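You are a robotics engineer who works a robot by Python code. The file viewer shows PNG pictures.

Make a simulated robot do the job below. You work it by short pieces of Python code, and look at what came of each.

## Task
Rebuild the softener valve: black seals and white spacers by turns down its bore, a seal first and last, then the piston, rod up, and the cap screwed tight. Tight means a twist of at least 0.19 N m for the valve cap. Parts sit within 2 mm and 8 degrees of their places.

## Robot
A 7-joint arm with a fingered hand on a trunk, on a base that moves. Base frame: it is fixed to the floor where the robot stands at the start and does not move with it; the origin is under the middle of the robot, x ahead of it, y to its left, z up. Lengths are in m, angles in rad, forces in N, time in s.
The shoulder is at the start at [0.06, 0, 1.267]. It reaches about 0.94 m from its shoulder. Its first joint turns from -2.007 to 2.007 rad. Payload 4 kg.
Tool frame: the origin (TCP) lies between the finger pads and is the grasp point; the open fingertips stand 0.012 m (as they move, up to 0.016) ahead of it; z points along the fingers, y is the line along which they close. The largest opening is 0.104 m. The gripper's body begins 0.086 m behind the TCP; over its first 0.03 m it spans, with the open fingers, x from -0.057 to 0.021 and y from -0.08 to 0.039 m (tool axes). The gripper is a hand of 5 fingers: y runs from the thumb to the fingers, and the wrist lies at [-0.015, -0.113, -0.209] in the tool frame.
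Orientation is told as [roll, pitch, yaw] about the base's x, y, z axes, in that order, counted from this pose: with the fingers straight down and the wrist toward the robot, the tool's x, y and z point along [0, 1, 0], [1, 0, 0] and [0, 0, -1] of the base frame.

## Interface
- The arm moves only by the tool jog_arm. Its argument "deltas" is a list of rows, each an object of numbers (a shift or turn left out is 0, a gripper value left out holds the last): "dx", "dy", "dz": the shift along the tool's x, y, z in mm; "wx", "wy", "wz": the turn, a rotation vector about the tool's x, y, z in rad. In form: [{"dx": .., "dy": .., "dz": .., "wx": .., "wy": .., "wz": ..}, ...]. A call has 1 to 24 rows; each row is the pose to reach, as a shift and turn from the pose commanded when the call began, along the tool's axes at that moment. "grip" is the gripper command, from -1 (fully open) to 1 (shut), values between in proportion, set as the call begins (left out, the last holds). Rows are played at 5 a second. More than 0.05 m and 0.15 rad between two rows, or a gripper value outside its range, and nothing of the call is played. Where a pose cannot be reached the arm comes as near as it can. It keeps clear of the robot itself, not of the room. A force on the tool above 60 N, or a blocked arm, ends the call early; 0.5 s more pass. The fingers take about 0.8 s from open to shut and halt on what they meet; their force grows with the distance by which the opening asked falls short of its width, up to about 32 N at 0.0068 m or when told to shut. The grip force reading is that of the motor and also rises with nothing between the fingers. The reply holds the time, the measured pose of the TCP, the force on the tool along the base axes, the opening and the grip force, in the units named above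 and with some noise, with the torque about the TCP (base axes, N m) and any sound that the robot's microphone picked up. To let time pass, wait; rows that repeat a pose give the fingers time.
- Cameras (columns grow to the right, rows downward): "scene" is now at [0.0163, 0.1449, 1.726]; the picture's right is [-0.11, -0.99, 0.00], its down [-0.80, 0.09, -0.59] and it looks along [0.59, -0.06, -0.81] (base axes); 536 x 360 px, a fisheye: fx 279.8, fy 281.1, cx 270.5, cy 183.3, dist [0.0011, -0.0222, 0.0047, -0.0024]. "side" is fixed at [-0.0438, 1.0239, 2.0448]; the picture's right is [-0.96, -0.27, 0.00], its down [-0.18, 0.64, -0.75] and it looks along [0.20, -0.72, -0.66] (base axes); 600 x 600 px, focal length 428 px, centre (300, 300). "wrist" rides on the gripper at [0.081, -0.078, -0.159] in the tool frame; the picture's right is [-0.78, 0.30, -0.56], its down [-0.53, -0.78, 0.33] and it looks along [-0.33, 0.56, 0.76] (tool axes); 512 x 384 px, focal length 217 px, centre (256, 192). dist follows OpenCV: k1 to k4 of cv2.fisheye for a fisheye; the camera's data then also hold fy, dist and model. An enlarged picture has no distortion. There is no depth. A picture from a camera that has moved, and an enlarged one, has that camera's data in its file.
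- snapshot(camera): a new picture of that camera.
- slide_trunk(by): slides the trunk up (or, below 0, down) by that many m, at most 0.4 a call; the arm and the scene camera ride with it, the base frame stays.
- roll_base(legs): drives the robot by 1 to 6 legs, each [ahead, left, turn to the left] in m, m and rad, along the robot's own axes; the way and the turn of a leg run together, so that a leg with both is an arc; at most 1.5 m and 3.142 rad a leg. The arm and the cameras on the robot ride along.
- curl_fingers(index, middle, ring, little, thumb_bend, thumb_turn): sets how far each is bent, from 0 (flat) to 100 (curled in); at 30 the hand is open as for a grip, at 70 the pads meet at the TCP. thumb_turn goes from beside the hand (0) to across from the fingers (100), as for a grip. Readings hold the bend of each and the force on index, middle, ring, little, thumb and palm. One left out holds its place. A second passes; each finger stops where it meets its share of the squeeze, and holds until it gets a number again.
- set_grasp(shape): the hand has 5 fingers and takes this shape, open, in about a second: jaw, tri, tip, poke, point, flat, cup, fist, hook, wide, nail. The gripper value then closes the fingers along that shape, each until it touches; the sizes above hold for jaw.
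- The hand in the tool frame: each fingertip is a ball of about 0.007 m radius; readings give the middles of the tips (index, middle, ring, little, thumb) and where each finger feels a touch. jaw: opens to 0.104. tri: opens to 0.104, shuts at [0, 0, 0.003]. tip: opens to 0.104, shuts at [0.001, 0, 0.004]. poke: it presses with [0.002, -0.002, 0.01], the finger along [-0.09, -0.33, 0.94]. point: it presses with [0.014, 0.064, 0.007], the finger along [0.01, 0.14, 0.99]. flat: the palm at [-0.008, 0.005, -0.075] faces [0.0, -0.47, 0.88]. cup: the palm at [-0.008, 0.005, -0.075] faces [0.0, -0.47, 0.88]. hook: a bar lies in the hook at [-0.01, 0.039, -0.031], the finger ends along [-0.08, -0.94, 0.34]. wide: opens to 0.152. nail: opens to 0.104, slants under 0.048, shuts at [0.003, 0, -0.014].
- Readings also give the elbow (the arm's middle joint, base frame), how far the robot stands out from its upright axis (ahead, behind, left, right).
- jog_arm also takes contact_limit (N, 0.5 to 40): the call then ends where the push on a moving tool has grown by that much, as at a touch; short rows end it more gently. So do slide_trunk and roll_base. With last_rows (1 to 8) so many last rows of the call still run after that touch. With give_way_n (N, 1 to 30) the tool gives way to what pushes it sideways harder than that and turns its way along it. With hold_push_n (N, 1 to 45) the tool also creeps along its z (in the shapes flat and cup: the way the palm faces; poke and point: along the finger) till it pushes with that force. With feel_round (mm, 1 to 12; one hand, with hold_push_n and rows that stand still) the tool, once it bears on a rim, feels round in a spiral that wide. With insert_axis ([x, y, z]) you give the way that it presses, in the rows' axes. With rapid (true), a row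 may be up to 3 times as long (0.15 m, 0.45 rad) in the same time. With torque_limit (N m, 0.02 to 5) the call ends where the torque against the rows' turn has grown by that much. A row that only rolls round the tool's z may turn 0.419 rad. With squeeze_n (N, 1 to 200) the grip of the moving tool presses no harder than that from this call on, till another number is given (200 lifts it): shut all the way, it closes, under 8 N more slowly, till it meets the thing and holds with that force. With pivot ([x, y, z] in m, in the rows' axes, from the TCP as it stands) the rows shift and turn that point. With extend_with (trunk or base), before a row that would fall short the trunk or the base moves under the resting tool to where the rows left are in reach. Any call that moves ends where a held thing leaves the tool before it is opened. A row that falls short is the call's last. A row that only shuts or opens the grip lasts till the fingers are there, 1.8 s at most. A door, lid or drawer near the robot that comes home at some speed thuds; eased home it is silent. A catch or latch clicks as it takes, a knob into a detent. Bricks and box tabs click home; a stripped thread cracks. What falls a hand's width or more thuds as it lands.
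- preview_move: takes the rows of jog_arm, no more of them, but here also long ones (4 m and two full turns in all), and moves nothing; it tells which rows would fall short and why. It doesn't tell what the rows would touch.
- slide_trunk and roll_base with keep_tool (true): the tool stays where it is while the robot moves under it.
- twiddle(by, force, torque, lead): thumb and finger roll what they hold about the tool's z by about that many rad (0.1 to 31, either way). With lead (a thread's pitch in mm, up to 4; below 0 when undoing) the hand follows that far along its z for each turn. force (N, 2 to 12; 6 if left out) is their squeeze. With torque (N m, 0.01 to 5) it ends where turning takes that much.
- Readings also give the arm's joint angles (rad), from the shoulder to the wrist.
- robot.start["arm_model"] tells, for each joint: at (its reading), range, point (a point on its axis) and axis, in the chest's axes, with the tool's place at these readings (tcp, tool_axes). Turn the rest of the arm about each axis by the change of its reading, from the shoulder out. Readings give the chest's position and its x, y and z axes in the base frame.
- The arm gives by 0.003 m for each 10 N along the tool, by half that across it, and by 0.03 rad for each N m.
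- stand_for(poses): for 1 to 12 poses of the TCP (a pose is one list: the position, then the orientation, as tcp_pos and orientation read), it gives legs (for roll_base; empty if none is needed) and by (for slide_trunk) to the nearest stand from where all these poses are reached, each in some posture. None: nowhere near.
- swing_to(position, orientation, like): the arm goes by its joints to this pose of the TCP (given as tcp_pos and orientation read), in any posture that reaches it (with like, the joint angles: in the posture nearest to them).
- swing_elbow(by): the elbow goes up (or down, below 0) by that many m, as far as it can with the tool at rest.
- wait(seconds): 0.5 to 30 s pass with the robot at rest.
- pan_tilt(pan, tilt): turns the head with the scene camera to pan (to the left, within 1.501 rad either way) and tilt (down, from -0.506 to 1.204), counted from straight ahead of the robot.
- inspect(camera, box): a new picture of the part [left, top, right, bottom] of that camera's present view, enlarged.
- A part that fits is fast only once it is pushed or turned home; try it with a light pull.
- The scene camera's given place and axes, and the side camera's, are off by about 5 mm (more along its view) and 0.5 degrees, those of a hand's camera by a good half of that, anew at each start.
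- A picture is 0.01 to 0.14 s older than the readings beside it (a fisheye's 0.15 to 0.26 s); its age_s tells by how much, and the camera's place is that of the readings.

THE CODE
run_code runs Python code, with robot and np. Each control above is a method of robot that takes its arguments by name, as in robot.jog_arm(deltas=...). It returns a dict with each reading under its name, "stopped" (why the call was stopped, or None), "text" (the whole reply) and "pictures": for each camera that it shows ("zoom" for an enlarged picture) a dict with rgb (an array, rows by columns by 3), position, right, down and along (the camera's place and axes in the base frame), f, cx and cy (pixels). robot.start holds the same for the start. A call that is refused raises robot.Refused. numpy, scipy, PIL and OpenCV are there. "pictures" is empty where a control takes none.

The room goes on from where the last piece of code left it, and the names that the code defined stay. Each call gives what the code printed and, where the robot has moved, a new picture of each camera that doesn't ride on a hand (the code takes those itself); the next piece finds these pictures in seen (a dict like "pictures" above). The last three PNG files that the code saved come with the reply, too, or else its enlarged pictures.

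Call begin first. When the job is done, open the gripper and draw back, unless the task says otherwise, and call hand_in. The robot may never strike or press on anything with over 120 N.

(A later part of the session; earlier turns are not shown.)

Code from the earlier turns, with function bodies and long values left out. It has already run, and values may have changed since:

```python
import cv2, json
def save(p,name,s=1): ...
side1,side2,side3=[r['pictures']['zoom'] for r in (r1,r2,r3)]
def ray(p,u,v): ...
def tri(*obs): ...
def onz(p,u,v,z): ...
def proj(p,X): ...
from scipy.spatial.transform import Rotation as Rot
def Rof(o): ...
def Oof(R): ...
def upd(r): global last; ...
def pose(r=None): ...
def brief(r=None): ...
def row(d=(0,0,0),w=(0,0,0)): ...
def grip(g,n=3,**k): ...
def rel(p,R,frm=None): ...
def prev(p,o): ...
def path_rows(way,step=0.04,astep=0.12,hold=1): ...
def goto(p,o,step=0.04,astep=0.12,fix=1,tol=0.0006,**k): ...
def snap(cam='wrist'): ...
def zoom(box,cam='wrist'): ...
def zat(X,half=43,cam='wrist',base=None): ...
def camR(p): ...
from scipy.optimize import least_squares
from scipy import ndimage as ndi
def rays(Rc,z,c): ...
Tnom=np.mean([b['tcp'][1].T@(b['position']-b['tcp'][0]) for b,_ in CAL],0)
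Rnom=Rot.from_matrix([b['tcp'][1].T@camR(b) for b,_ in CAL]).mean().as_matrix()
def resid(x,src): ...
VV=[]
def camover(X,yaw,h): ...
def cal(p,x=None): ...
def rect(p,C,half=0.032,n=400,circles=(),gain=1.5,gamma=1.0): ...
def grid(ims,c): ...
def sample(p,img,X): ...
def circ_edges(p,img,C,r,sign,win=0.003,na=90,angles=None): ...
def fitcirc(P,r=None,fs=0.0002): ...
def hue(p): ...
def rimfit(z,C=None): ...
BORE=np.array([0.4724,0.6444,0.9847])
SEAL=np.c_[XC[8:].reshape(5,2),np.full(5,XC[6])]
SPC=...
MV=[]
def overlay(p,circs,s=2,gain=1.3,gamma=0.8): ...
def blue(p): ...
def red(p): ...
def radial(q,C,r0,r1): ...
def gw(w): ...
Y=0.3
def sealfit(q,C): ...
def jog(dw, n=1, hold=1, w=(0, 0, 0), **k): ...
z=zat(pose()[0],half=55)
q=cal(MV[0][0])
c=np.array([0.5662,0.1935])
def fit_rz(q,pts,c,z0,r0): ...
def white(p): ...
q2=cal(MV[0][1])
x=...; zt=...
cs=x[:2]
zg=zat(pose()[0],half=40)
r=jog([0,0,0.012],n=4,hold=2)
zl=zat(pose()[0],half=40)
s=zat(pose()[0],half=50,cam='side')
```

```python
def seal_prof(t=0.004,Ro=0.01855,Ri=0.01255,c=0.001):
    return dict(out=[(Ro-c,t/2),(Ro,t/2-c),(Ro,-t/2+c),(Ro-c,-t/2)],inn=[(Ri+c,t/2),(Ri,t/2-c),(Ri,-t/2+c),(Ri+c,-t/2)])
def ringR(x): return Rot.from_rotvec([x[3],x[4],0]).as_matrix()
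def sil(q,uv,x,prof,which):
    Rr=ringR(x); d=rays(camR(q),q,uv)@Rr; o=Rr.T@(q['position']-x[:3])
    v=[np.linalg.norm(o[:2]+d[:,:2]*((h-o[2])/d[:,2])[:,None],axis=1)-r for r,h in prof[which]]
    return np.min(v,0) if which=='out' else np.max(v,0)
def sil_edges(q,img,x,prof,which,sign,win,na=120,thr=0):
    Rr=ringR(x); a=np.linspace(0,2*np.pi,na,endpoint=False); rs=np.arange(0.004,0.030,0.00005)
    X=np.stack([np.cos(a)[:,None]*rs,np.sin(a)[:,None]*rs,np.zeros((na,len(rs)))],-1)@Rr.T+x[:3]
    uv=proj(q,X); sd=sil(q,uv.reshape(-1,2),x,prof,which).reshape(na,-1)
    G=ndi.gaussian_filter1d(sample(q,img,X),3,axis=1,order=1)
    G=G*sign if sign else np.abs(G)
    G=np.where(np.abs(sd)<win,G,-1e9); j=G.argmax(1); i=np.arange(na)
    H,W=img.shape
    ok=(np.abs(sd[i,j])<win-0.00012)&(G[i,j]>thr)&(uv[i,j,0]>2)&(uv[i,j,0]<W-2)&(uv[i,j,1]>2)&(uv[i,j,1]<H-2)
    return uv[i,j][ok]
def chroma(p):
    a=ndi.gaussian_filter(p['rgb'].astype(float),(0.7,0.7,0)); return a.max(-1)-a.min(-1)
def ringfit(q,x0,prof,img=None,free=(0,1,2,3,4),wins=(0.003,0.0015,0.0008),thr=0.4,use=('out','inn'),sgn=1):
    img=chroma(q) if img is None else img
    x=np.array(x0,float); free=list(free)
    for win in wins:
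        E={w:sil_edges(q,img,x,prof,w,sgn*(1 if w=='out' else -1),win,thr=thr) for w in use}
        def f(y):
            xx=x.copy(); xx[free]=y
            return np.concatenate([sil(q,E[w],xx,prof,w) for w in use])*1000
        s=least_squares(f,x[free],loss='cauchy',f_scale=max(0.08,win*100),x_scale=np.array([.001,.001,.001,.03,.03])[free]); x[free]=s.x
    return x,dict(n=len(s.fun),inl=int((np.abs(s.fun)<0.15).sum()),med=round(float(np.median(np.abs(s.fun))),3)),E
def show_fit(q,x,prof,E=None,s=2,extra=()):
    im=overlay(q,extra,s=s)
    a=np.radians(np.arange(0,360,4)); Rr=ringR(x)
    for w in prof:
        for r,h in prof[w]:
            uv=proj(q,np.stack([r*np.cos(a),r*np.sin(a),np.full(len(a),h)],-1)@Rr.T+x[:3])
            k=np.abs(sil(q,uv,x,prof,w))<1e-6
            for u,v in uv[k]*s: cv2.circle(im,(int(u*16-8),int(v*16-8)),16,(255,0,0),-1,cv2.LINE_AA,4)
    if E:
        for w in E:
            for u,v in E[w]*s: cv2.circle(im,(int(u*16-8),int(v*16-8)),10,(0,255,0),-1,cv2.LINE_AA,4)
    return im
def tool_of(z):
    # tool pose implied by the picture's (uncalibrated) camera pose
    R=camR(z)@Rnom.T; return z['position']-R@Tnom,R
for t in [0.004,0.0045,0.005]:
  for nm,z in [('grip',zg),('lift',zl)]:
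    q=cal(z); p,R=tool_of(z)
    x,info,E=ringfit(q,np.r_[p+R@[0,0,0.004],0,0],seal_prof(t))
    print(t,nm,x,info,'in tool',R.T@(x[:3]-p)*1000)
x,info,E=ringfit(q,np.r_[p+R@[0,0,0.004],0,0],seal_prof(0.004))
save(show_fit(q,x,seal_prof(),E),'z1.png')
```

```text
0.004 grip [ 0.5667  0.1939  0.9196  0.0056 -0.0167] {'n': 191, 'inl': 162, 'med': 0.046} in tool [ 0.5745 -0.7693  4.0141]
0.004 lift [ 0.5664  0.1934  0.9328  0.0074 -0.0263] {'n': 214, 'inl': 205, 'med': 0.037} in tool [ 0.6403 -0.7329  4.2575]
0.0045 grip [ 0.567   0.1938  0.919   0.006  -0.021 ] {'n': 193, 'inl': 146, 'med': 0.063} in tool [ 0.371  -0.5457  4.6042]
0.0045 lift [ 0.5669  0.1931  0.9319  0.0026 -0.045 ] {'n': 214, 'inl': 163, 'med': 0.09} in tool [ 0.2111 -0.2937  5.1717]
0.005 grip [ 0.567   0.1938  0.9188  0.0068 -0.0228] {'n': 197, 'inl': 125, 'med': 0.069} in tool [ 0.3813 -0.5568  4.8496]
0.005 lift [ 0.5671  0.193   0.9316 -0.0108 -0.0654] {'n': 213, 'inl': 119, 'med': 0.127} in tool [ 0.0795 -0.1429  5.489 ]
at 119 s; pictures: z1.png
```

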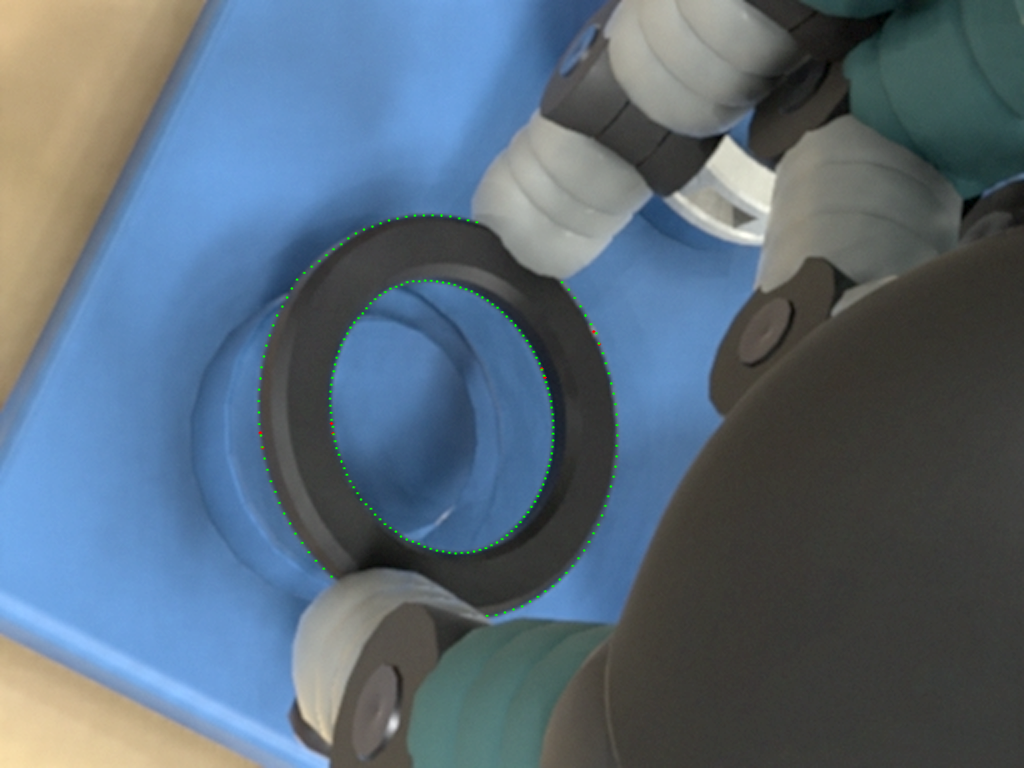

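```python
NV=np.array([0.955,0.2955,0]); MVv=np.array([-0.2955,0.955,0])
def nm_(n,m,z): return NV*n+MVv*m+[0,0,z]
def via(way,step=0.03,**k):
    way=[(np.array(p,float),Rof(o) if np.shape(o)==(3,) else o) for p,o in way]
    rows=path_rows(way,step=step,hold=1)
    if len(rows)<=24:
        r=upd(robot.jog_arm(deltas=rows,**k))
        if r['stopped']: print('STOPPED',r['stopped'])
        return r
    h=len(way)//2
    if h==0: return goto(way[0][0],way[0][1],step=step,fix=0,**k)
    r=via(way[:h],step,**k)
    if r['stopped']: return r
    return via(way[h:],step,**k)
YV=0.9
def to_valve(z=1.028,yaw=None):
    yaw=YV if yaw is None else yaw
    p,R=pose()
    r=via([([p[0],p[1],1.0],R)],step=0.02)
    if r['stopped']: return r
    return via([(nm_(0.53,0.05,1.04),[0,0,0.3]),(nm_(0.53,0.33,1.04),[0,0,0.3+(yaw-0.3)*0.6]),([BORE[0],BORE[1],1.04],[0,0,yaw]),([BORE[0],BORE[1],z],[0,0,yaw])])
r=to_valve(); upd(robot.wait(seconds=0.5)); brief()
z=zat(pose()[0]+[0,0,-0.02],half=44); q=cal(z); p,R=tool_of(z)
x,info,E=ringfit(q,np.r_[p+R@[0,0,0.004],0,0],seal_prof()); print(x,info,R.T@(x[:3]-p)*1000)
xb,P=rimfit(q); print(xb,len(P))
save(show_fit(q,x,seal_prof(),E,extra=[([*xb[:2],BORE[2]],0.0202,(0,255,255))]),'z1.png')
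s=zat(BORE,half=50,cam='side'); save(s,'z2.png')
```

```text
t 127.0 p [0.4732 0.6431 1.0273] o [-0.003  0.002  0.9  ] F [-0.1, 0.2, -0.1] M [0.02, -0.02, 0.0] w 0.0327 g 4.3 ff [3.9, 0.0, 0.0, 0.0, 3.8, 0.0]  
[0.4723 0.6432 1.0249 0.0039 0.0083] {'n': 150, 'inl': 107, 'med': 0.078} [ 0.7508 -0.6885  3.7531]
[0.4739 0.6443 0.0203] 101
at 127 s; pictures: scene, side, z1.png, z2.png
```

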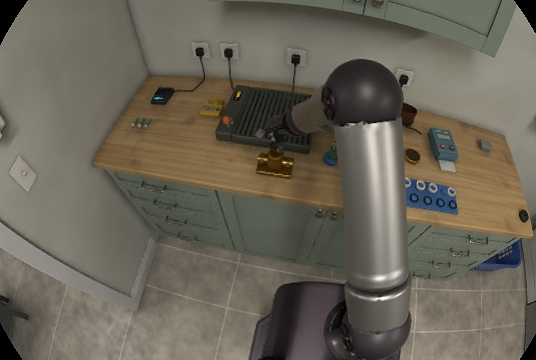

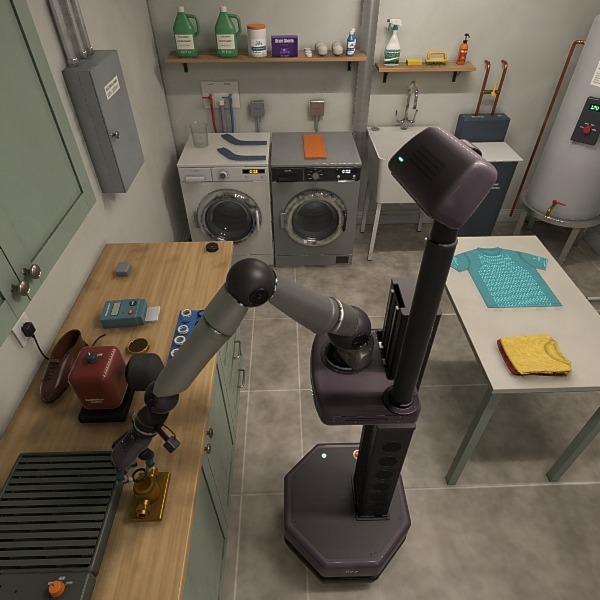

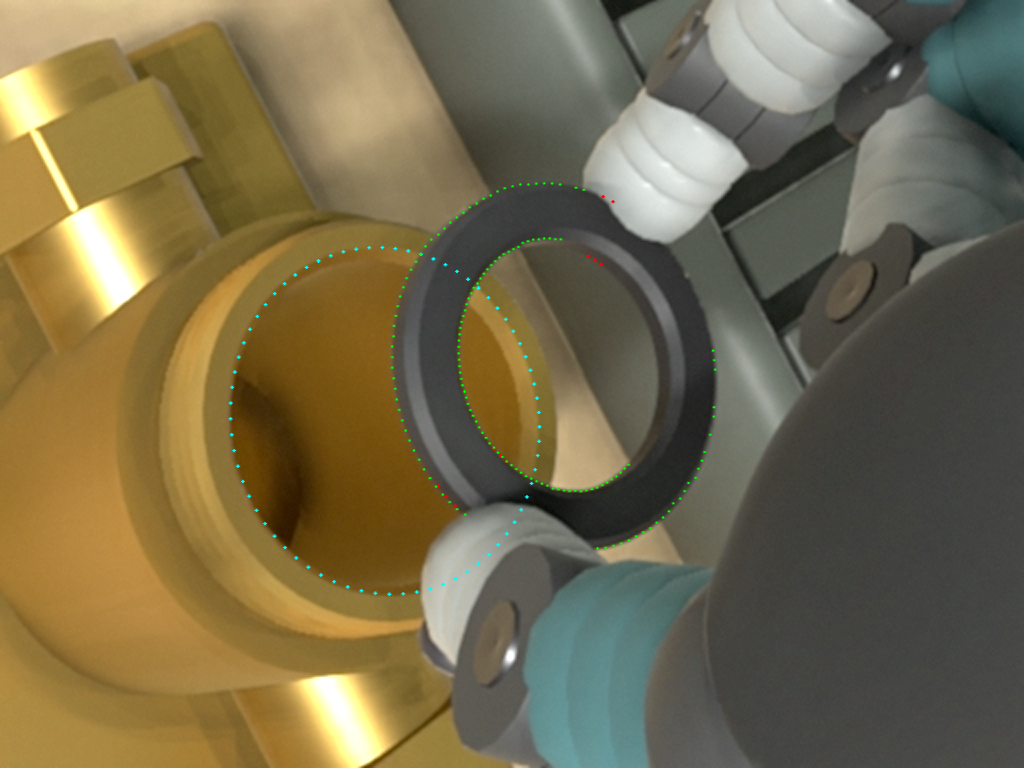

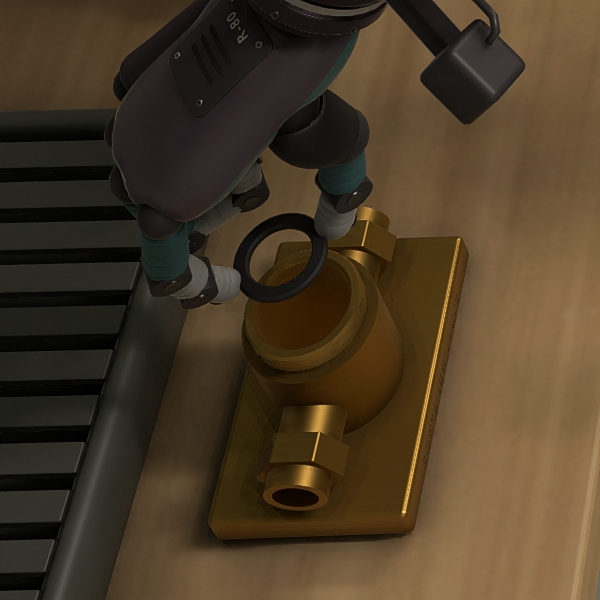

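```python
def rimfit2(q,C,free=(0,1),wins=(0.0025,0.0012,0.0007),mask=None,na=180):
    C=np.array(C,float); free=list(free); hh=hue(q)
    a=ndi.gaussian_filter(q['rgb'].astype(float),(1,1,0))
    brass=((a[...,2]<0.62*a[...,1])&(a[...,0]>25)).astype(np.uint8)
    brass=cv2.erode(brass,np.ones((5,5),np.uint8)).astype(float)
    for win in wins:
        P,g=circ_edges(q,hh,C,0.02017,1,win=win,na=na)
        ok=(sample(q,brass,P)>0.9)&(g>0.0006); uv=proj(q,P[ok])
        d=rays(camR(q),q,uv); o=q['position']
        def f(y):
            c=C.copy(); c[free]=y
            return (np.linalg.norm(o[:2]+d[:,:2]*((c[2]-o[2])/d[:,2])[:,None]-c[:2],axis=1)-0.02017)*1000
        s=least_squares(f,C[free],loss='cauchy',f_scale=max(0.08,win*100),x_scale=0.001); C[free]=s.x
    return C,dict(n=len(s.fun),inl=int((np.abs(s.fun)<0.15).sum()),med=round(float(np.median(np.abs(s.fun))),3)),uv
print(rimfit2(q,BORE)[:2],rimfit2(q,BORE,free=(0,1,2))[:2])
for zz in VV: print(rimfit2(cal(zz),BORE,free=(0,1,2))[:2])
side1['cam']='side'
for ss in (side1,s):
    c0=onz(side1,224,386,BORE[2])
    print('side',rimfit2(ss,c0,wins=(0.003,0.002,0.0015))[:2])
BS,_,uv=rimfit2(s,c0,wins=(0.003,0.002,0.0015))
xs,info,E=ringfit(s,np.r_[BS+[0,0,0.04],0,0],seal_prof(),free=(0,1),wins=(0.003,0.002,0.0015),thr=0.2); print(xs,info,xs[:3]-BS)
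im=show_fit(s,xs,seal_prof(),E,s=4,extra=[(BS,0.02017,(0,255,255))])
save(im[750:1600,800:1650],'z1.png')
```

```text
(array([0.4739, 0.6444, 0.9847]), {'n': 133, 'inl': 70, 'med': 0.138}) (array([0.4731, 0.6442, 0.9862]), {'n': 133, 'inl': 107, 'med': 0.094})
(array([0.4731, 0.6446, 0.9854]), {'n': 176, 'inl': 134, 'med': 0.053})
(array([0.4718, 0.6446, 0.9846]), {'n': 180, 'inl': 170, 'med': 0.048})
(array([0.4722, 0.6444, 0.9835]), {'n': 180, 'inl': 180, 'med': 0.02})
(array([0.4722, 0.6446, 0.9839]), {'n': 180, 'inl': 173, 'med': 0.039})
(array([0.4726, 0.6437, 0.9846]), {'n': 157, 'inl': 134, 'med': 0.055})
(array([0.4728, 0.6446, 0.9842]), {'n': 151, 'inl': 105, 'med': 0.053})
side (array([0.4688, 0.6467, 0.9847]), {'n': 146, 'inl': 39, 'med': 0.602})
side (array([0.4712, 0.6451, 0.9847]), {'n': 155, 'inl': 104, 'med': 0.091})
[0.47   0.645  1.0247 0.     0.    ] {'n': 222, 'inl': 192, 'med': 0.078} [-0.0012 -0.0001  0.04  ]
at 127 s; pictures: z1.png
```

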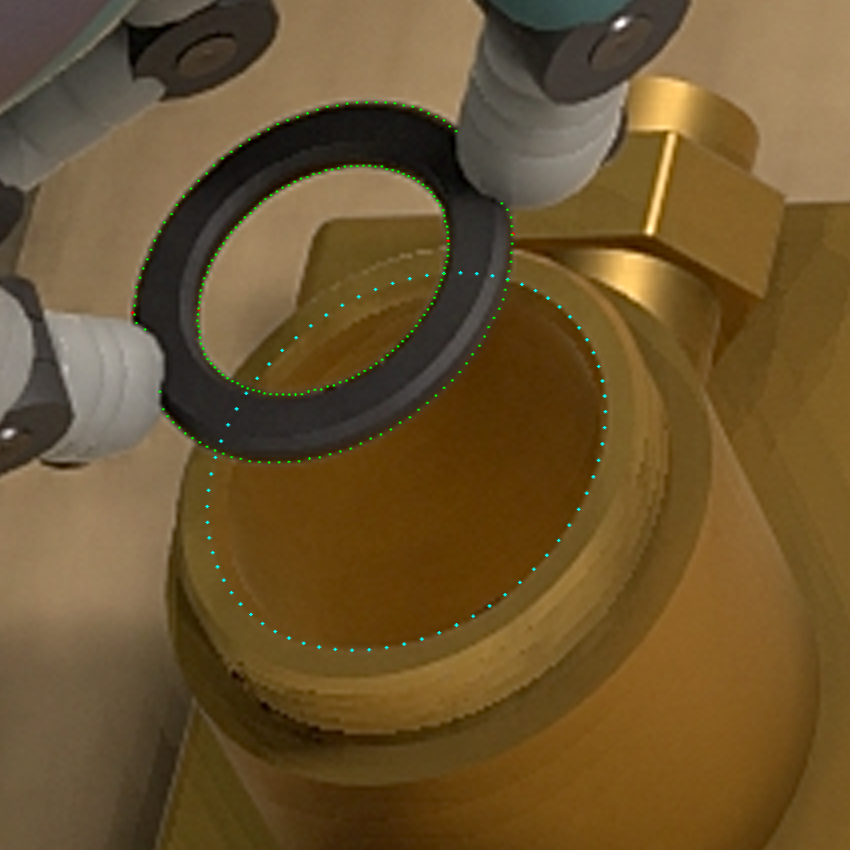

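```python
def measure(prof,inhand,show=True,fitter=None,h_guess=None):
    z=zat(pose()[0]+[0,0,-0.008],half=36); q=cal(z); p,R=tool_of(z)
    fitter=fitter or ringfit
    x,info,E=fitter(q,np.r_[p+R@inhand,0,0],prof)
    # in-hand depth fixed to the known value along the line of sight
    o=q['position']; d=x[:3]-o; zt=(p+R@inhand)[2]; Xw=o+d*(zt-o[2])/d[2]
    Bw,ib,uv=rimfit2(q,BORE)
    Bw3,ib3,_=rimfit2(q,Bw,free=(0,1,2),wins=(0.001,0.0007))
    s=zat(BORE,half=50,cam='side')
    hw=Xw[2]-BORE[2]
    xs,i2,E2=fitter(s,np.r_[BS+Xw-Bw,x[3],x[4]],prof,free=(0,1),wins=(0.003,0.002,0.0015),thr=0.2)
    relw=Xw-Bw; rels=xs[:3]-BS
    dw=(Bw-o); dw=dw[:2]/dw[2]; ds=xs[:3]-s['position']; ds=ds[:2]/ds[2]
    # rel(h)=rel+slope*dh
    dh=-np.dot(relw[:2]-rels[:2],dw-ds)/np.dot(dw-ds,dw-ds)
    jw=relw[:2]+dw*dh; js=rels[:2]+ds*dh
    print('inhand',(R.T@(x[:3]-p)*1000).round(2),'tilt',x[3:].round(3),info['inl'],'| rim',Bw.round(4),ib['inl'],'z by size',round(Bw3[2],4))
    print('  wrist rel',(relw*1000).round(2),'side rel',(rels*1000).round(2),i2['inl'],'joint dh',round(dh*1000,2),(jw*1000).round(2),(js*1000).round(2))
    if show:
        a=show_fit(q,x,prof,E,extra=[(Bw,0.02017,(0,255,255))])
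        b=show_fit(s,xs,prof,E2,s=4,extra=[(BS,0.02017,(0,255,255))])[800:1568,820:1588]
        save(np.hstack([a[:,100:900],b]),'m.png')
    return dict(relw=relw,rels=rels,dh=dh,jw=jw,js=js,x=x,q=q,s=s,z=z)
IH=np.array([0.0006,-0.00075,0.0041])
jog([0.0013,0.0008,-0.029],n=6,hold=3); brief()
m=measure(seal_prof(),IH)
```

```text
t 128.9 p [0.4731 0.6444 0.9992] o [-0.004  0.002  0.901] F [0.5, 0.7, -0.5] M [-0.04, 0.0, 0.0] w 0.0327 g 4.3 ff [3.9, 0.0, 0.1, 0.1, 3.8, 0.1]  
inhand [ 0.87 -0.81  3.52] tilt [0.002 0.011] 174 | rim [0.4712 0.6435 0.9847] 54 z by size 0.9847
  wrist rel [-0.29  0.5   9.4 ] side rel [-0.26  0.46  9.4 ] 170 joint dh 0.07 [-0.33  0.5 ] [-0.29  0.49]
at 129 s; pictures: scene, side, m.png
```

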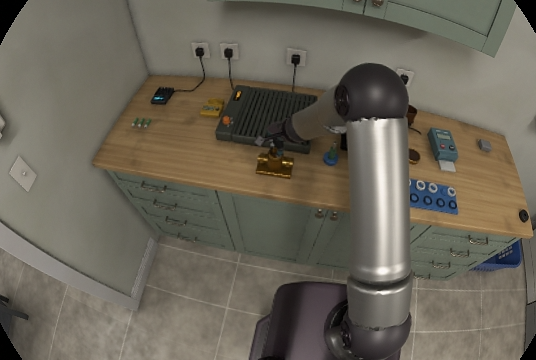

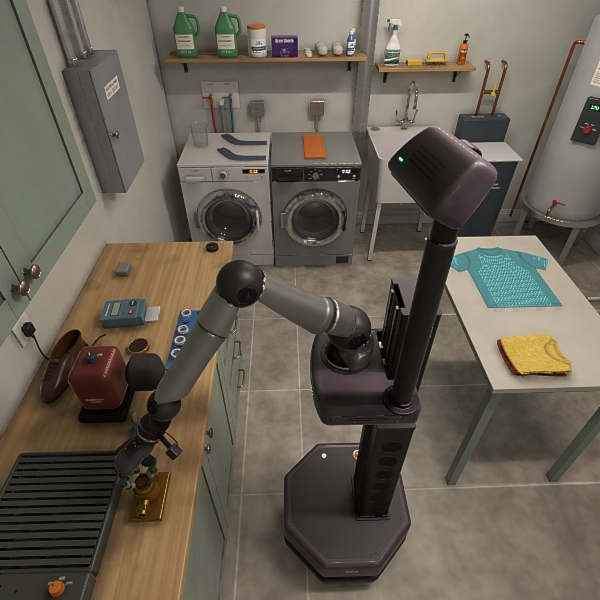

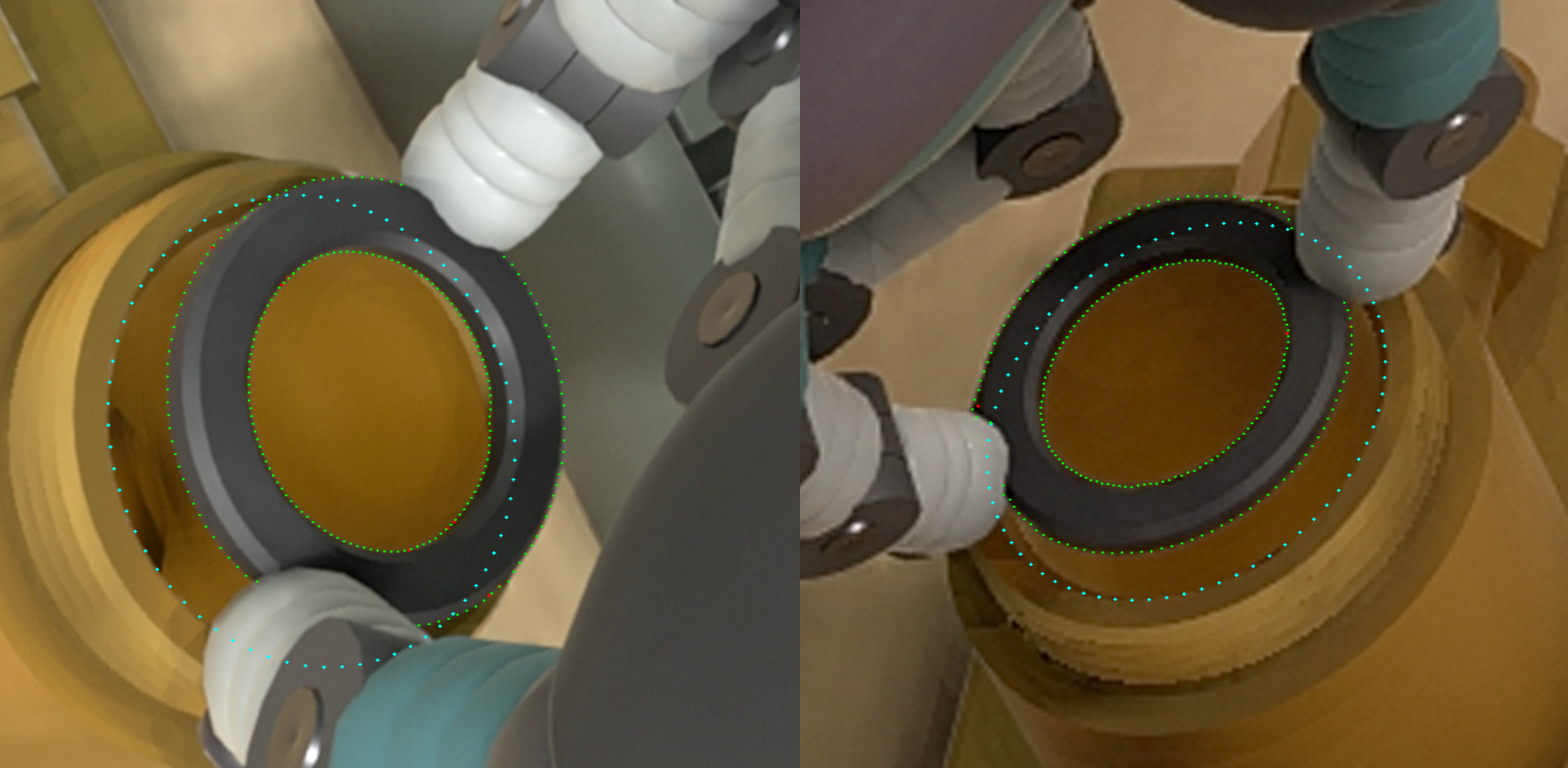

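```python
r=jog([0.0003,-0.0005,-0.002],hold=4); brief(); print(r['mean force'])
m=measure(seal_prof(),IH,show=False)
for i in range(5):
    r=jog([0,0,-0.0005],hold=4,contact_limit=3); print(r['tcp_pos'],r.get('mean force'),r['finger forces'],r['touch'],r['stopped'])
    if r['stopped'] or r['mean force'][2]>0.6: break
m=measure(seal_prof(),IH)
```

```text
t 129.9 p [0.4736 0.6436 0.9974] o [-0.003  0.001  0.902] F [-0.2, 0.4, 0.2] M [0.0, -0.01, -0.03] w 0.0327 g 4.5 ff [3.9, 0.0, 0.0, 0.1, 3.8, 0.0]  
[0.15, -0.14, -0.09]
inhand [ 0.95 -0.91  3.34] tilt [-0.001  0.015] 181 | rim [0.4728 0.6445 0.9847] 66 z by size 0.9842
  wrist rel [-0.05 -0.41  7.11] side rel [ 0.01 -0.23  7.11] 170 joint dh -0.42 [ 0.22 -0.39] [ 0.21 -0.38]
[0.4736, 0.6436, 0.9975] [-0.2, 0.09, -0.01] [3.9, 0.1, 0.1, 0.0, 3.8, 0.0] [[0.0004, 0.018, 0.004], None, None, None, [-0.0004, -0.0179, 0.0037]] None
[0.4736, 0.6436, 0.9975] [-0.26, -0.18, 0.27] [3.9, 0.0, 0.0, 0.0, 3.8, 0.0] [[-0.0004, 0.018, 0.0044], None, None, None, [0.0, -0.0174, 0.0038]] None
[0.4735, 0.6451, 0.9945] [0.02, -0.23, 0.31] [4.3, 0.1, 0.0, 0.1, 3.8, 0.1] [[0.0003, 0.0179, 0.004], None, None, None, [-0.0006, -0.0179, 0.0047]] None
[0.4732, 0.6449, 0.9942] [0.34, 0.35, 1.43] [5.4, 0.0, 0.0, 0.1, 3.6, 0.1] [[0.0002, 0.0199, 0.0056], None, None, None, [0.0004, -0.0183, 0.0041]] None
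inhand [ 0.99 -0.87  3.19] tilt [0.001 0.014] 180 | rim [0.472  0.6442 0.9847] 60 z by size 0.9855
  wrist rel [-0.82  0.21  5.86] side rel [-0.85  0.52  5.86] 163 joint dh -0.61 [-0.42  0.25] [-0.55  0.3 ]
at 135 s; pictures: scene, side, m.png
```

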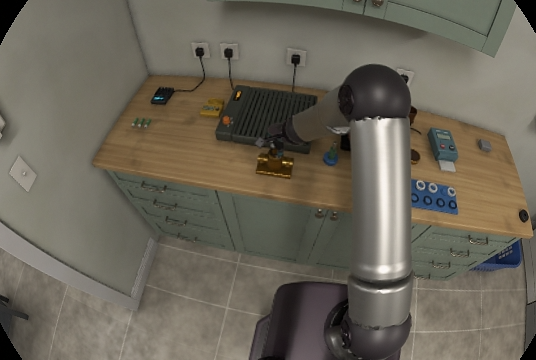

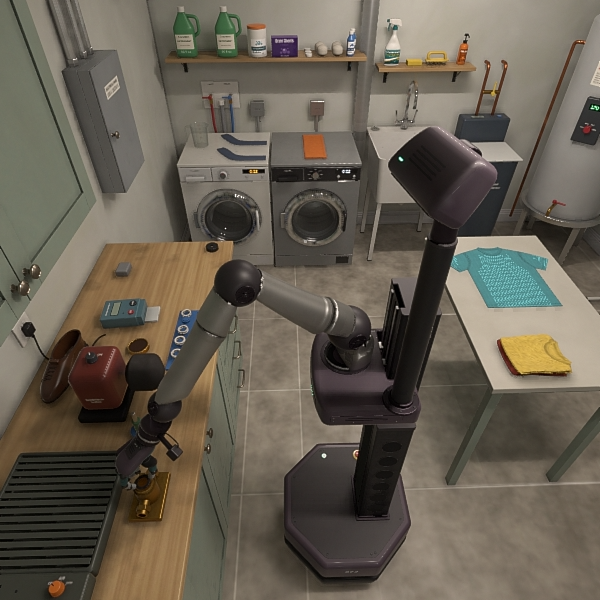

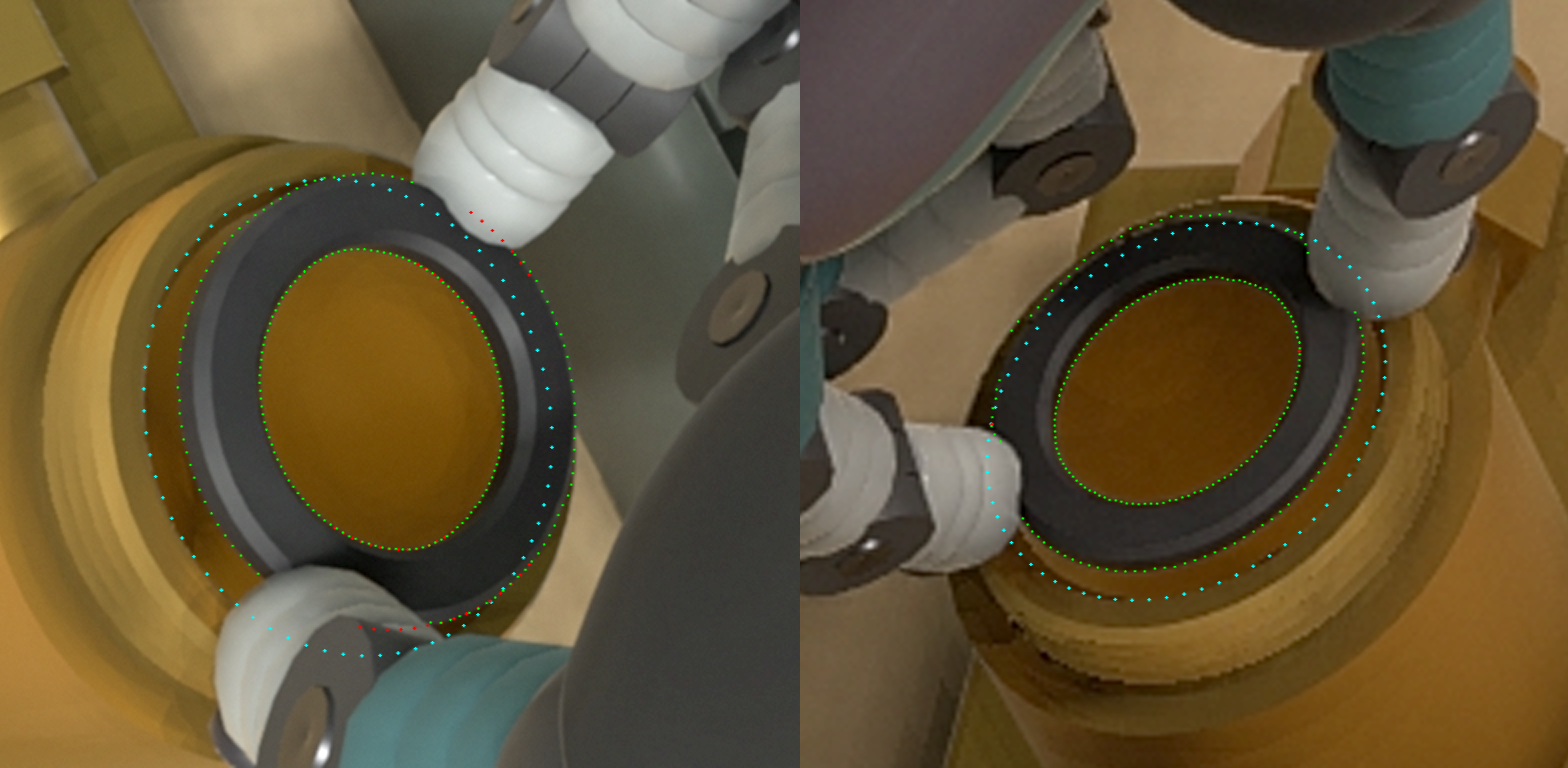

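```python
r=jog([0.0004,-0.0003,0.001],hold=4); brief(); print(r['mean force'])
m=measure(seal_prof(),IH)
```

```text
t 135.8 p [0.4735 0.6449 0.9945] o [-0.003  0.001  0.902] F [-1.0, 0.4, 0.1] M [0.02, -0.04, 0.0] w 0.0329 g 4.6 ff [4.2, 0.0, 0.0, 0.0, 3.8, 0.0]  
[0.0, 0.07, 0.68]
inhand [ 0.98 -0.89  3.21] tilt [0.    0.014] 181 | rim [0.4721 0.6441 0.9847] 62 z by size 0.9859
  wrist rel [-0.54  0.21  6.15] side rel [-0.55  0.51  6.15] 152 joint dh -0.62 [-0.14  0.25] [-0.25  0.29]
at 136 s; pictures: scene, side, m.png
```

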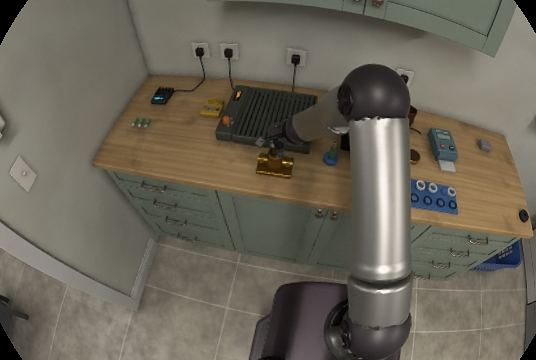

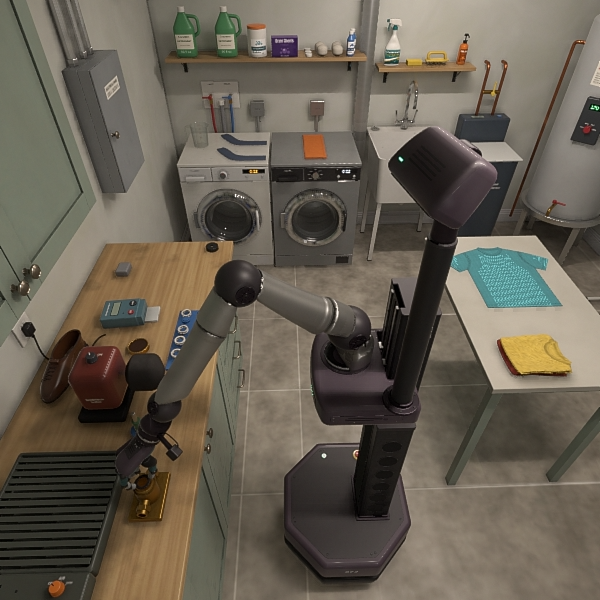

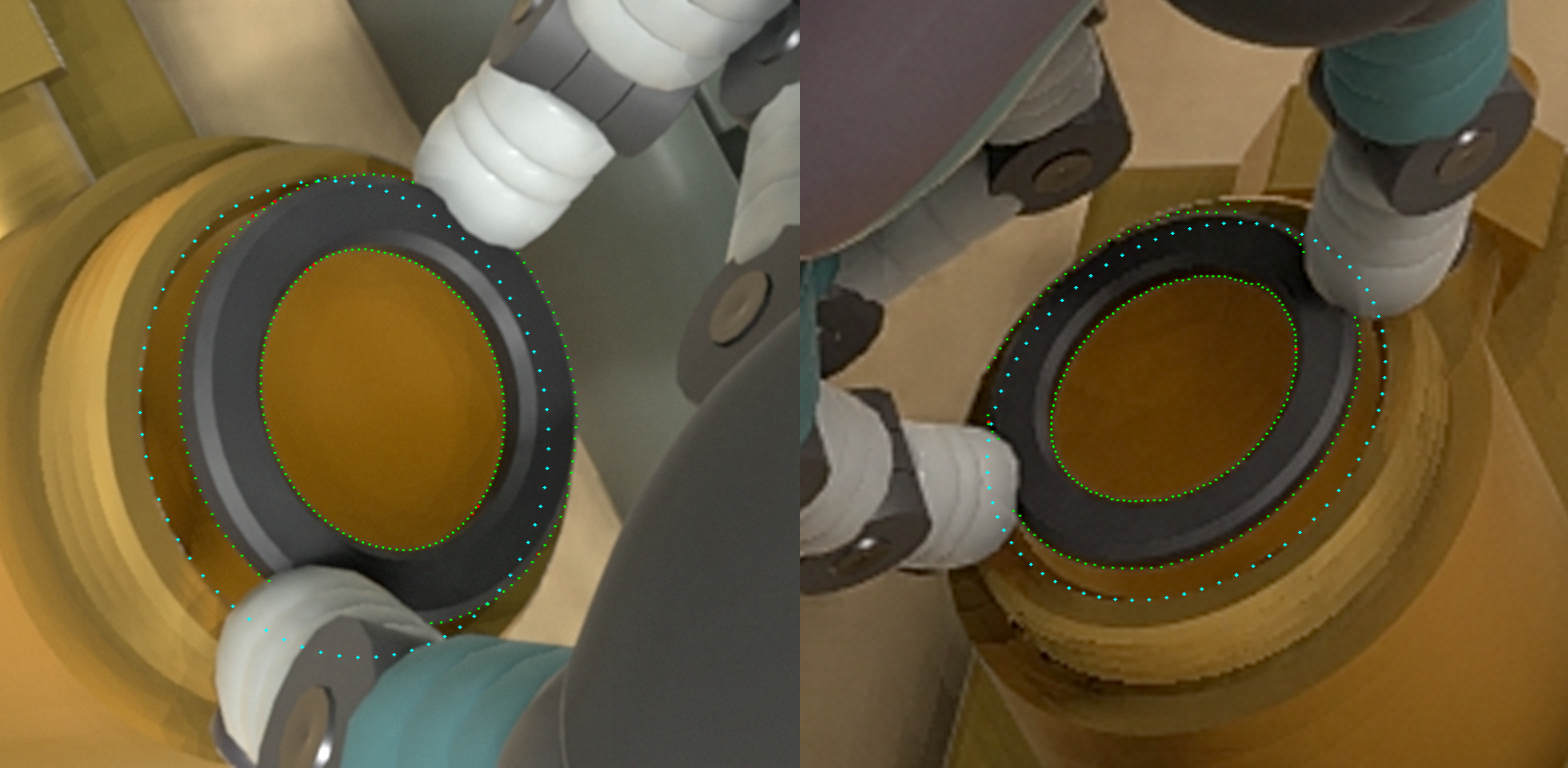

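```python
r=jog([0.0001,-0.0002,0.0006],hold=4); brief(); print(r['mean force'])
m=measure(seal_prof(),IH,show=False)
off=(m['jw']+m['js'])/2
if np.linalg.norm(off)<0.0004:
    r=grip(gw(0.046),n=5); print(r['text'])
    r=jog([0,0,0.04],n=3)
    goto(camover(BORE,0.6,1.05),[0,0,0.6],fix=0); upd(robot.wait(seconds=0.5))
    z=zat(BORE,half=44); save(overlay(z,[],gain=1.5),'z1.png')
```

```text
t 136.9 p [0.4736 0.6443 0.9966] o [-0.003  0.001  0.902] F [-0.1, -0.7, 0.3] M [-0.02, 0.0, -0.01] w 0.0329 g 3.9 ff [3.8, 0.0, 0.0, 0.0, 3.7, 0.0]  
[0.47, 0.09, -0.14]
inhand [ 0.96 -0.86  3.27] tilt [0.    0.014] 180 | rim [0.4739 0.6452 0.9847] 64 z by size 0.9849
  wrist rel [-0.39 -0.1   6.73] side rel [-0.37 -0.08  6.73] 156 joint dh -0.07 [-0.34 -0.1 ] [-0.34 -0.1 ]
clock: 138.7
tcp_pos: [0.4735, 0.6443, 0.9966]
orientation: [-0.003, 0.001, 0.902]
wrist_force: [0.7, 0.1, 0.2]
mean force: [0.16, 0.04, 0.13]
moment: [-0.01, 0.02, -0.04]
width: 0.0455
grasp_force: 0.1
shape: tip
bend: [52.0, 93.0, 95.0, 96.0, 52.0, 100.0]
finger forces: [0.0, 0.1, 0.0, 0.0, 0.0, 0.0]
fingertips: [[-0.0001, 0.0296, 0.004], [-0.0075, -0.0043, -0.0478], [-0.0249, -0.0061, -0.0566], [-0.0375, -0.0077, -0.0624], [-0.0006, -0.031, 0.0036]]
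joint angles: [-0.326, 0.873, 0.103, 1.609, 1.098, 0.07, -1.318]
elbow: [0.2596, 0.3908, 1.484]
joints allow a turn about the tool's z of: [0.349, -2.269]
trunk travel left (down, up): [-0.837, 0.153]
robot x, y, heading: [-0.013, 0.2204, 0.294]
stands out: [0.645, 0.276, 0.307, 0.276]
chest position: [-0.0136, 0.2198, 1.257]
chest axes: [[0.9569, 0.2906, -0.0018], [-0.2906, 0.9569, -0.0014], [0.0013, 0.0018, 1.0]]
head pan, tilt: [0.201, 1.0]
at 142 s; pictures: scene, side, z1.png
```

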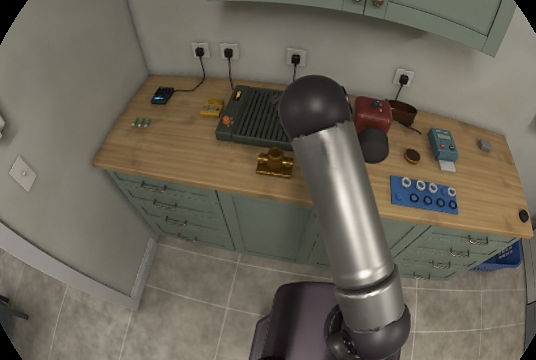

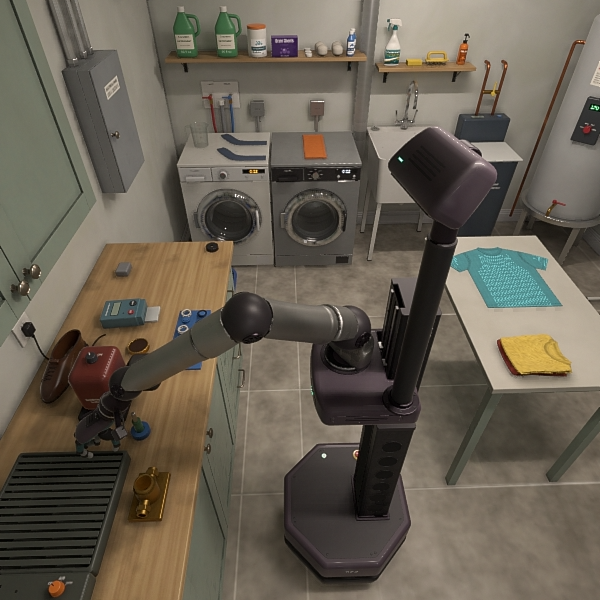

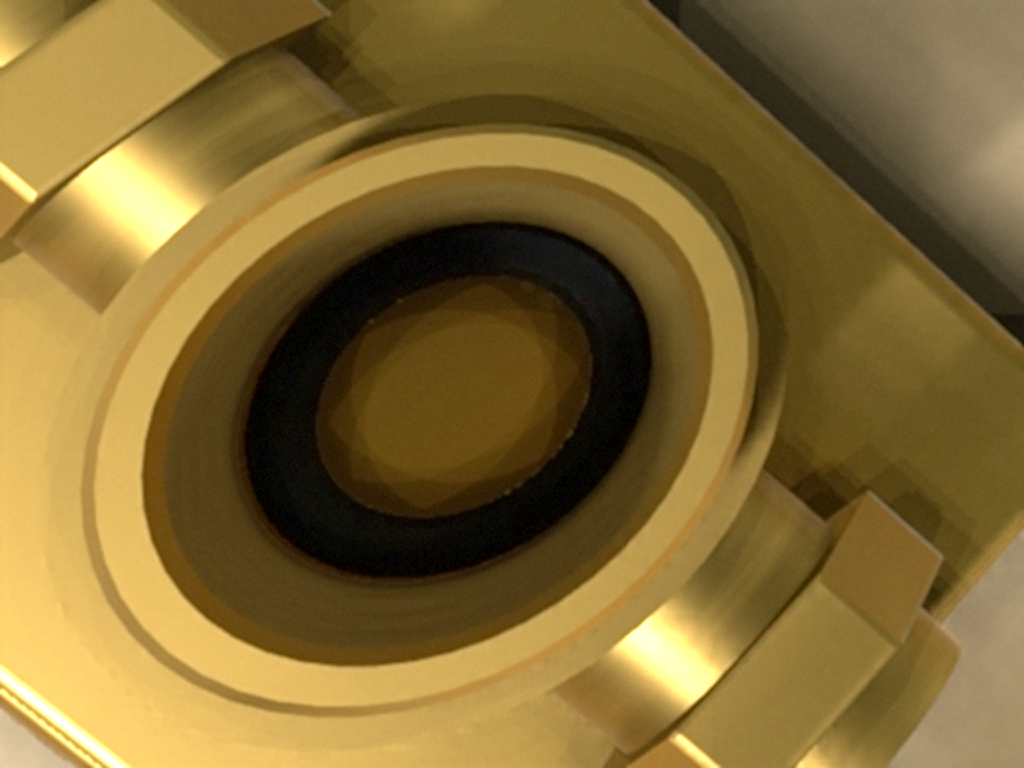

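```python
def lum(p): return ndi.gaussian_filter(p['rgb'].astype(float).mean(-1),0.7)
def depth_seal(z,zg):
    q=cal(z); B,ib,_=rimfit2(q,BORE,free=(0,1,2))
    x,info,E=ringfit(q,np.r_[B[:2],B[2]+zg,0,0],seal_prof(),img=red(q),wins=(0.002,0.001,0.0006),thr=0.1)
    print('rim',B,ib,'seal rel',((x[:3]-B)*1000).round(2),'tilt',x[3:].round(3),info)
    return q,B,x,E
q,B,x,E=depth_seal(z,-0.061)
save(rect(q,x[:3],half=0.028,n=600,circles=[0.0125,0.0185],gain=1.3,gamma=0.6),'z0.png')
def to_mat(P,z=0.975,yaw=0.3):
    p,R=pose()
    return via([([0.47,0.60,1.05],[0,0,0.5]),(nm_(0.53,0.33,1.05),[0,0,0.3]),(nm_(0.53,0.05,1.04),[0,0,0.3]),([P[0],P[1],1.0],[0,0,yaw]),([P[0],P[1],z],[0,0,yaw])],step=0.04)
SPC[0]=[0.631,0.1853,0.928]
grip(gw(0.05),n=2)
r=to_mat(SPC[0],z=0.955); upd(robot.wait(seconds=0.5)); brief()
z=zat(SPC[0],half=36); save(overlay(z,[],gain=1.0),'z1.png')
```

```text
rim [0.4717 0.6448 0.9846] {'n': 180, 'inl': 180, 'med': 0.023} seal rel [  0.56   0.14 -60.93] tilt [-0.024  0.046] {'n': 231, 'inl': 206, 'med': 0.078}
t 148.4 p [0.6307 0.1858 0.9521] o [0.006 0.001 0.302] F [0.1, -0.3, 0.0] M [-0.01, -0.01, 0.04] w 0.0491 g 0.0 ff [0.0, 0.1, 0.0, 0.1, 0.1, 0.0]
at 148 s; pictures: scene, side, z0.png, z1.png
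```

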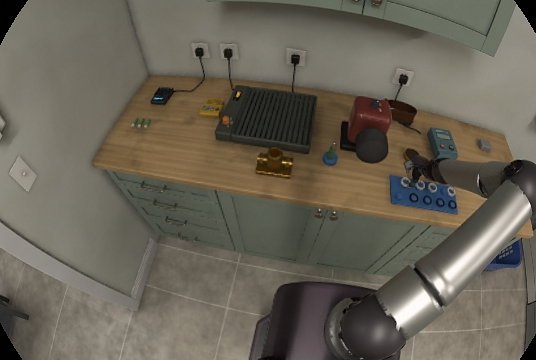

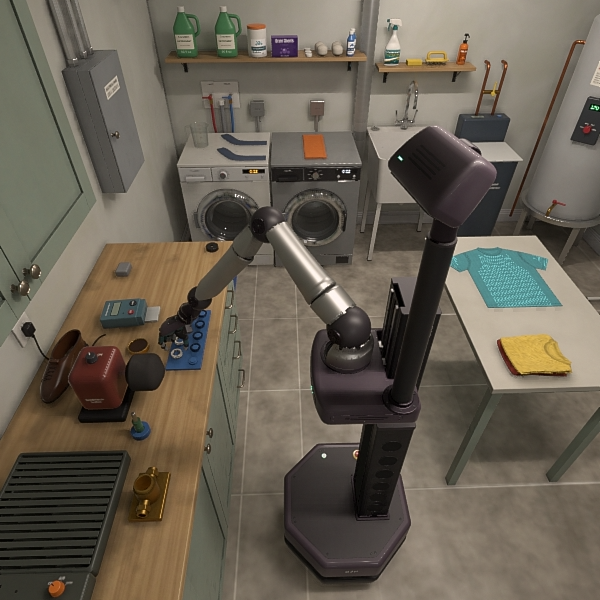

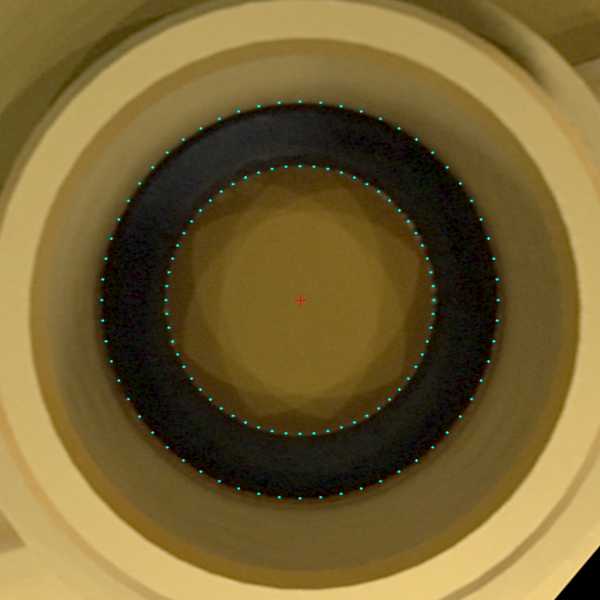

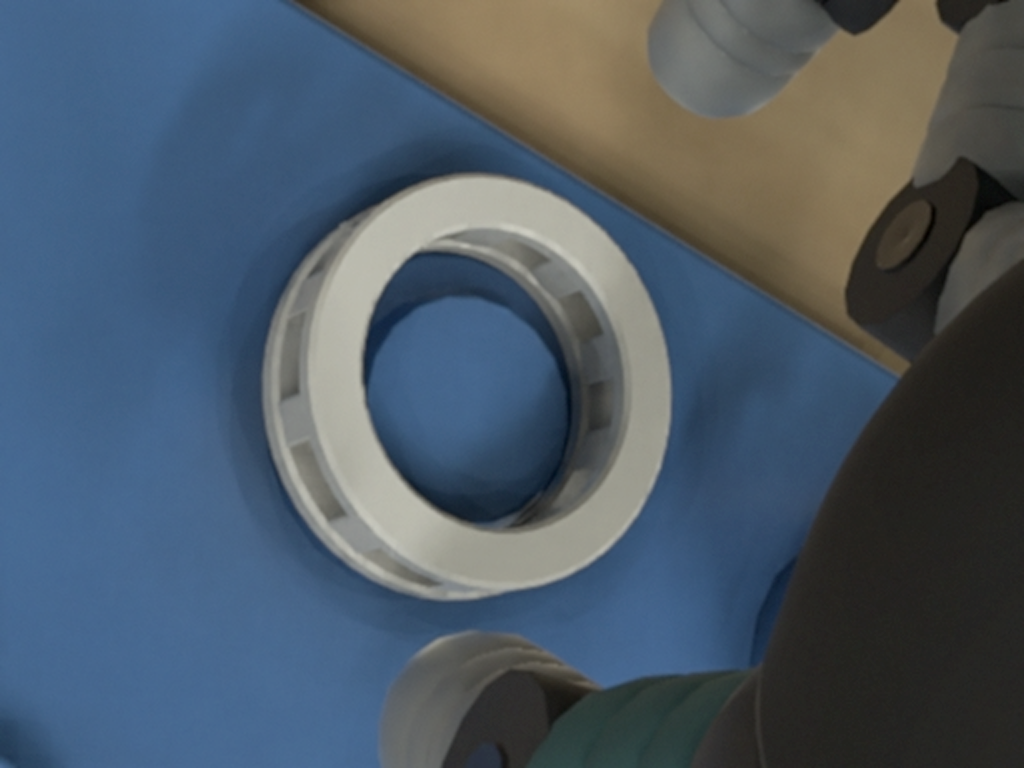

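```python
def sp_prof(t=0.010,Ro=0.01855,Ri=0.01255,c=0.0004): return seal_prof(t,Ro,Ri,c)
def spfit_mat(q,x0,prof,**k):
    k.setdefault('thr',0.8)
    return ringfit(q,x0,prof,img=red(q),sgn=-1,**k)
q=cal(z); q2=cal(MV[0][1])
for t in [0.009,0.0095,0.010,0.0105,0.011]:
    for qq in (q,q2):
        x,info,E=spfit_mat(qq,np.r_[SPC[0][:2],0.923,0,0],sp_prof(t),free=(0,1,2)); print(t,x,info)
x,info,E=spfit_mat(q,np.r_[SPC[0][:2],0.923,0,0],sp_prof()); print(x,info)
save(show_fit(q,x,sp_prof(),E),'z1.png')
```

```text
0.009 [0.631  0.187  0.9292 0.     0.    ] {'n': 211, 'inl': 120, 'med': 0.108}
0.009 [0.6232 0.1855 0.9274 0.     0.    ] {'n': 191, 'inl': 91, 'med': 0.164}
0.0095 [0.6326 0.1857 0.9256 0.     0.    ] {'n': 203, 'inl': 108, 'med': 0.139}
0.0095 [0.6252 0.1856 0.9261 0.     0.    ] {'n': 185, 'inl': 77, 'med': 0.186}
0.01 [0.6329 0.1855 0.9249 0.     0.    ] {'n': 135, 'inl': 123, 'med': 0.053}
0.01 [0.6296 0.1854 0.9238 0.     0.    ] {'n': 152, 'inl': 63, 'med': 0.24}
0.0105 [0.6333 0.1852 0.924  0.     0.    ] {'n': 129, 'inl': 115, 'med': 0.038}
0.0105 [0.633  0.1851 0.9221 0.     0.    ] {'n': 111, 'inl': 82, 'med': 0.081}
0.011 [0.6338 0.185  0.923  0.     0.    ] {'n': 129, 'inl': 107, 'med': 0.045}
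0.011 [0.6373 0.1849 0.9199 0.     0.    ] {'n': 108, 'inl': 53, 'med': 0.155}
[ 0.6334  0.1852  0.9237 -0.0423 -0.065 ] {'n': 224, 'inl': 145, 'med': 0.089}
at 148 s; pictures: z1.png
```

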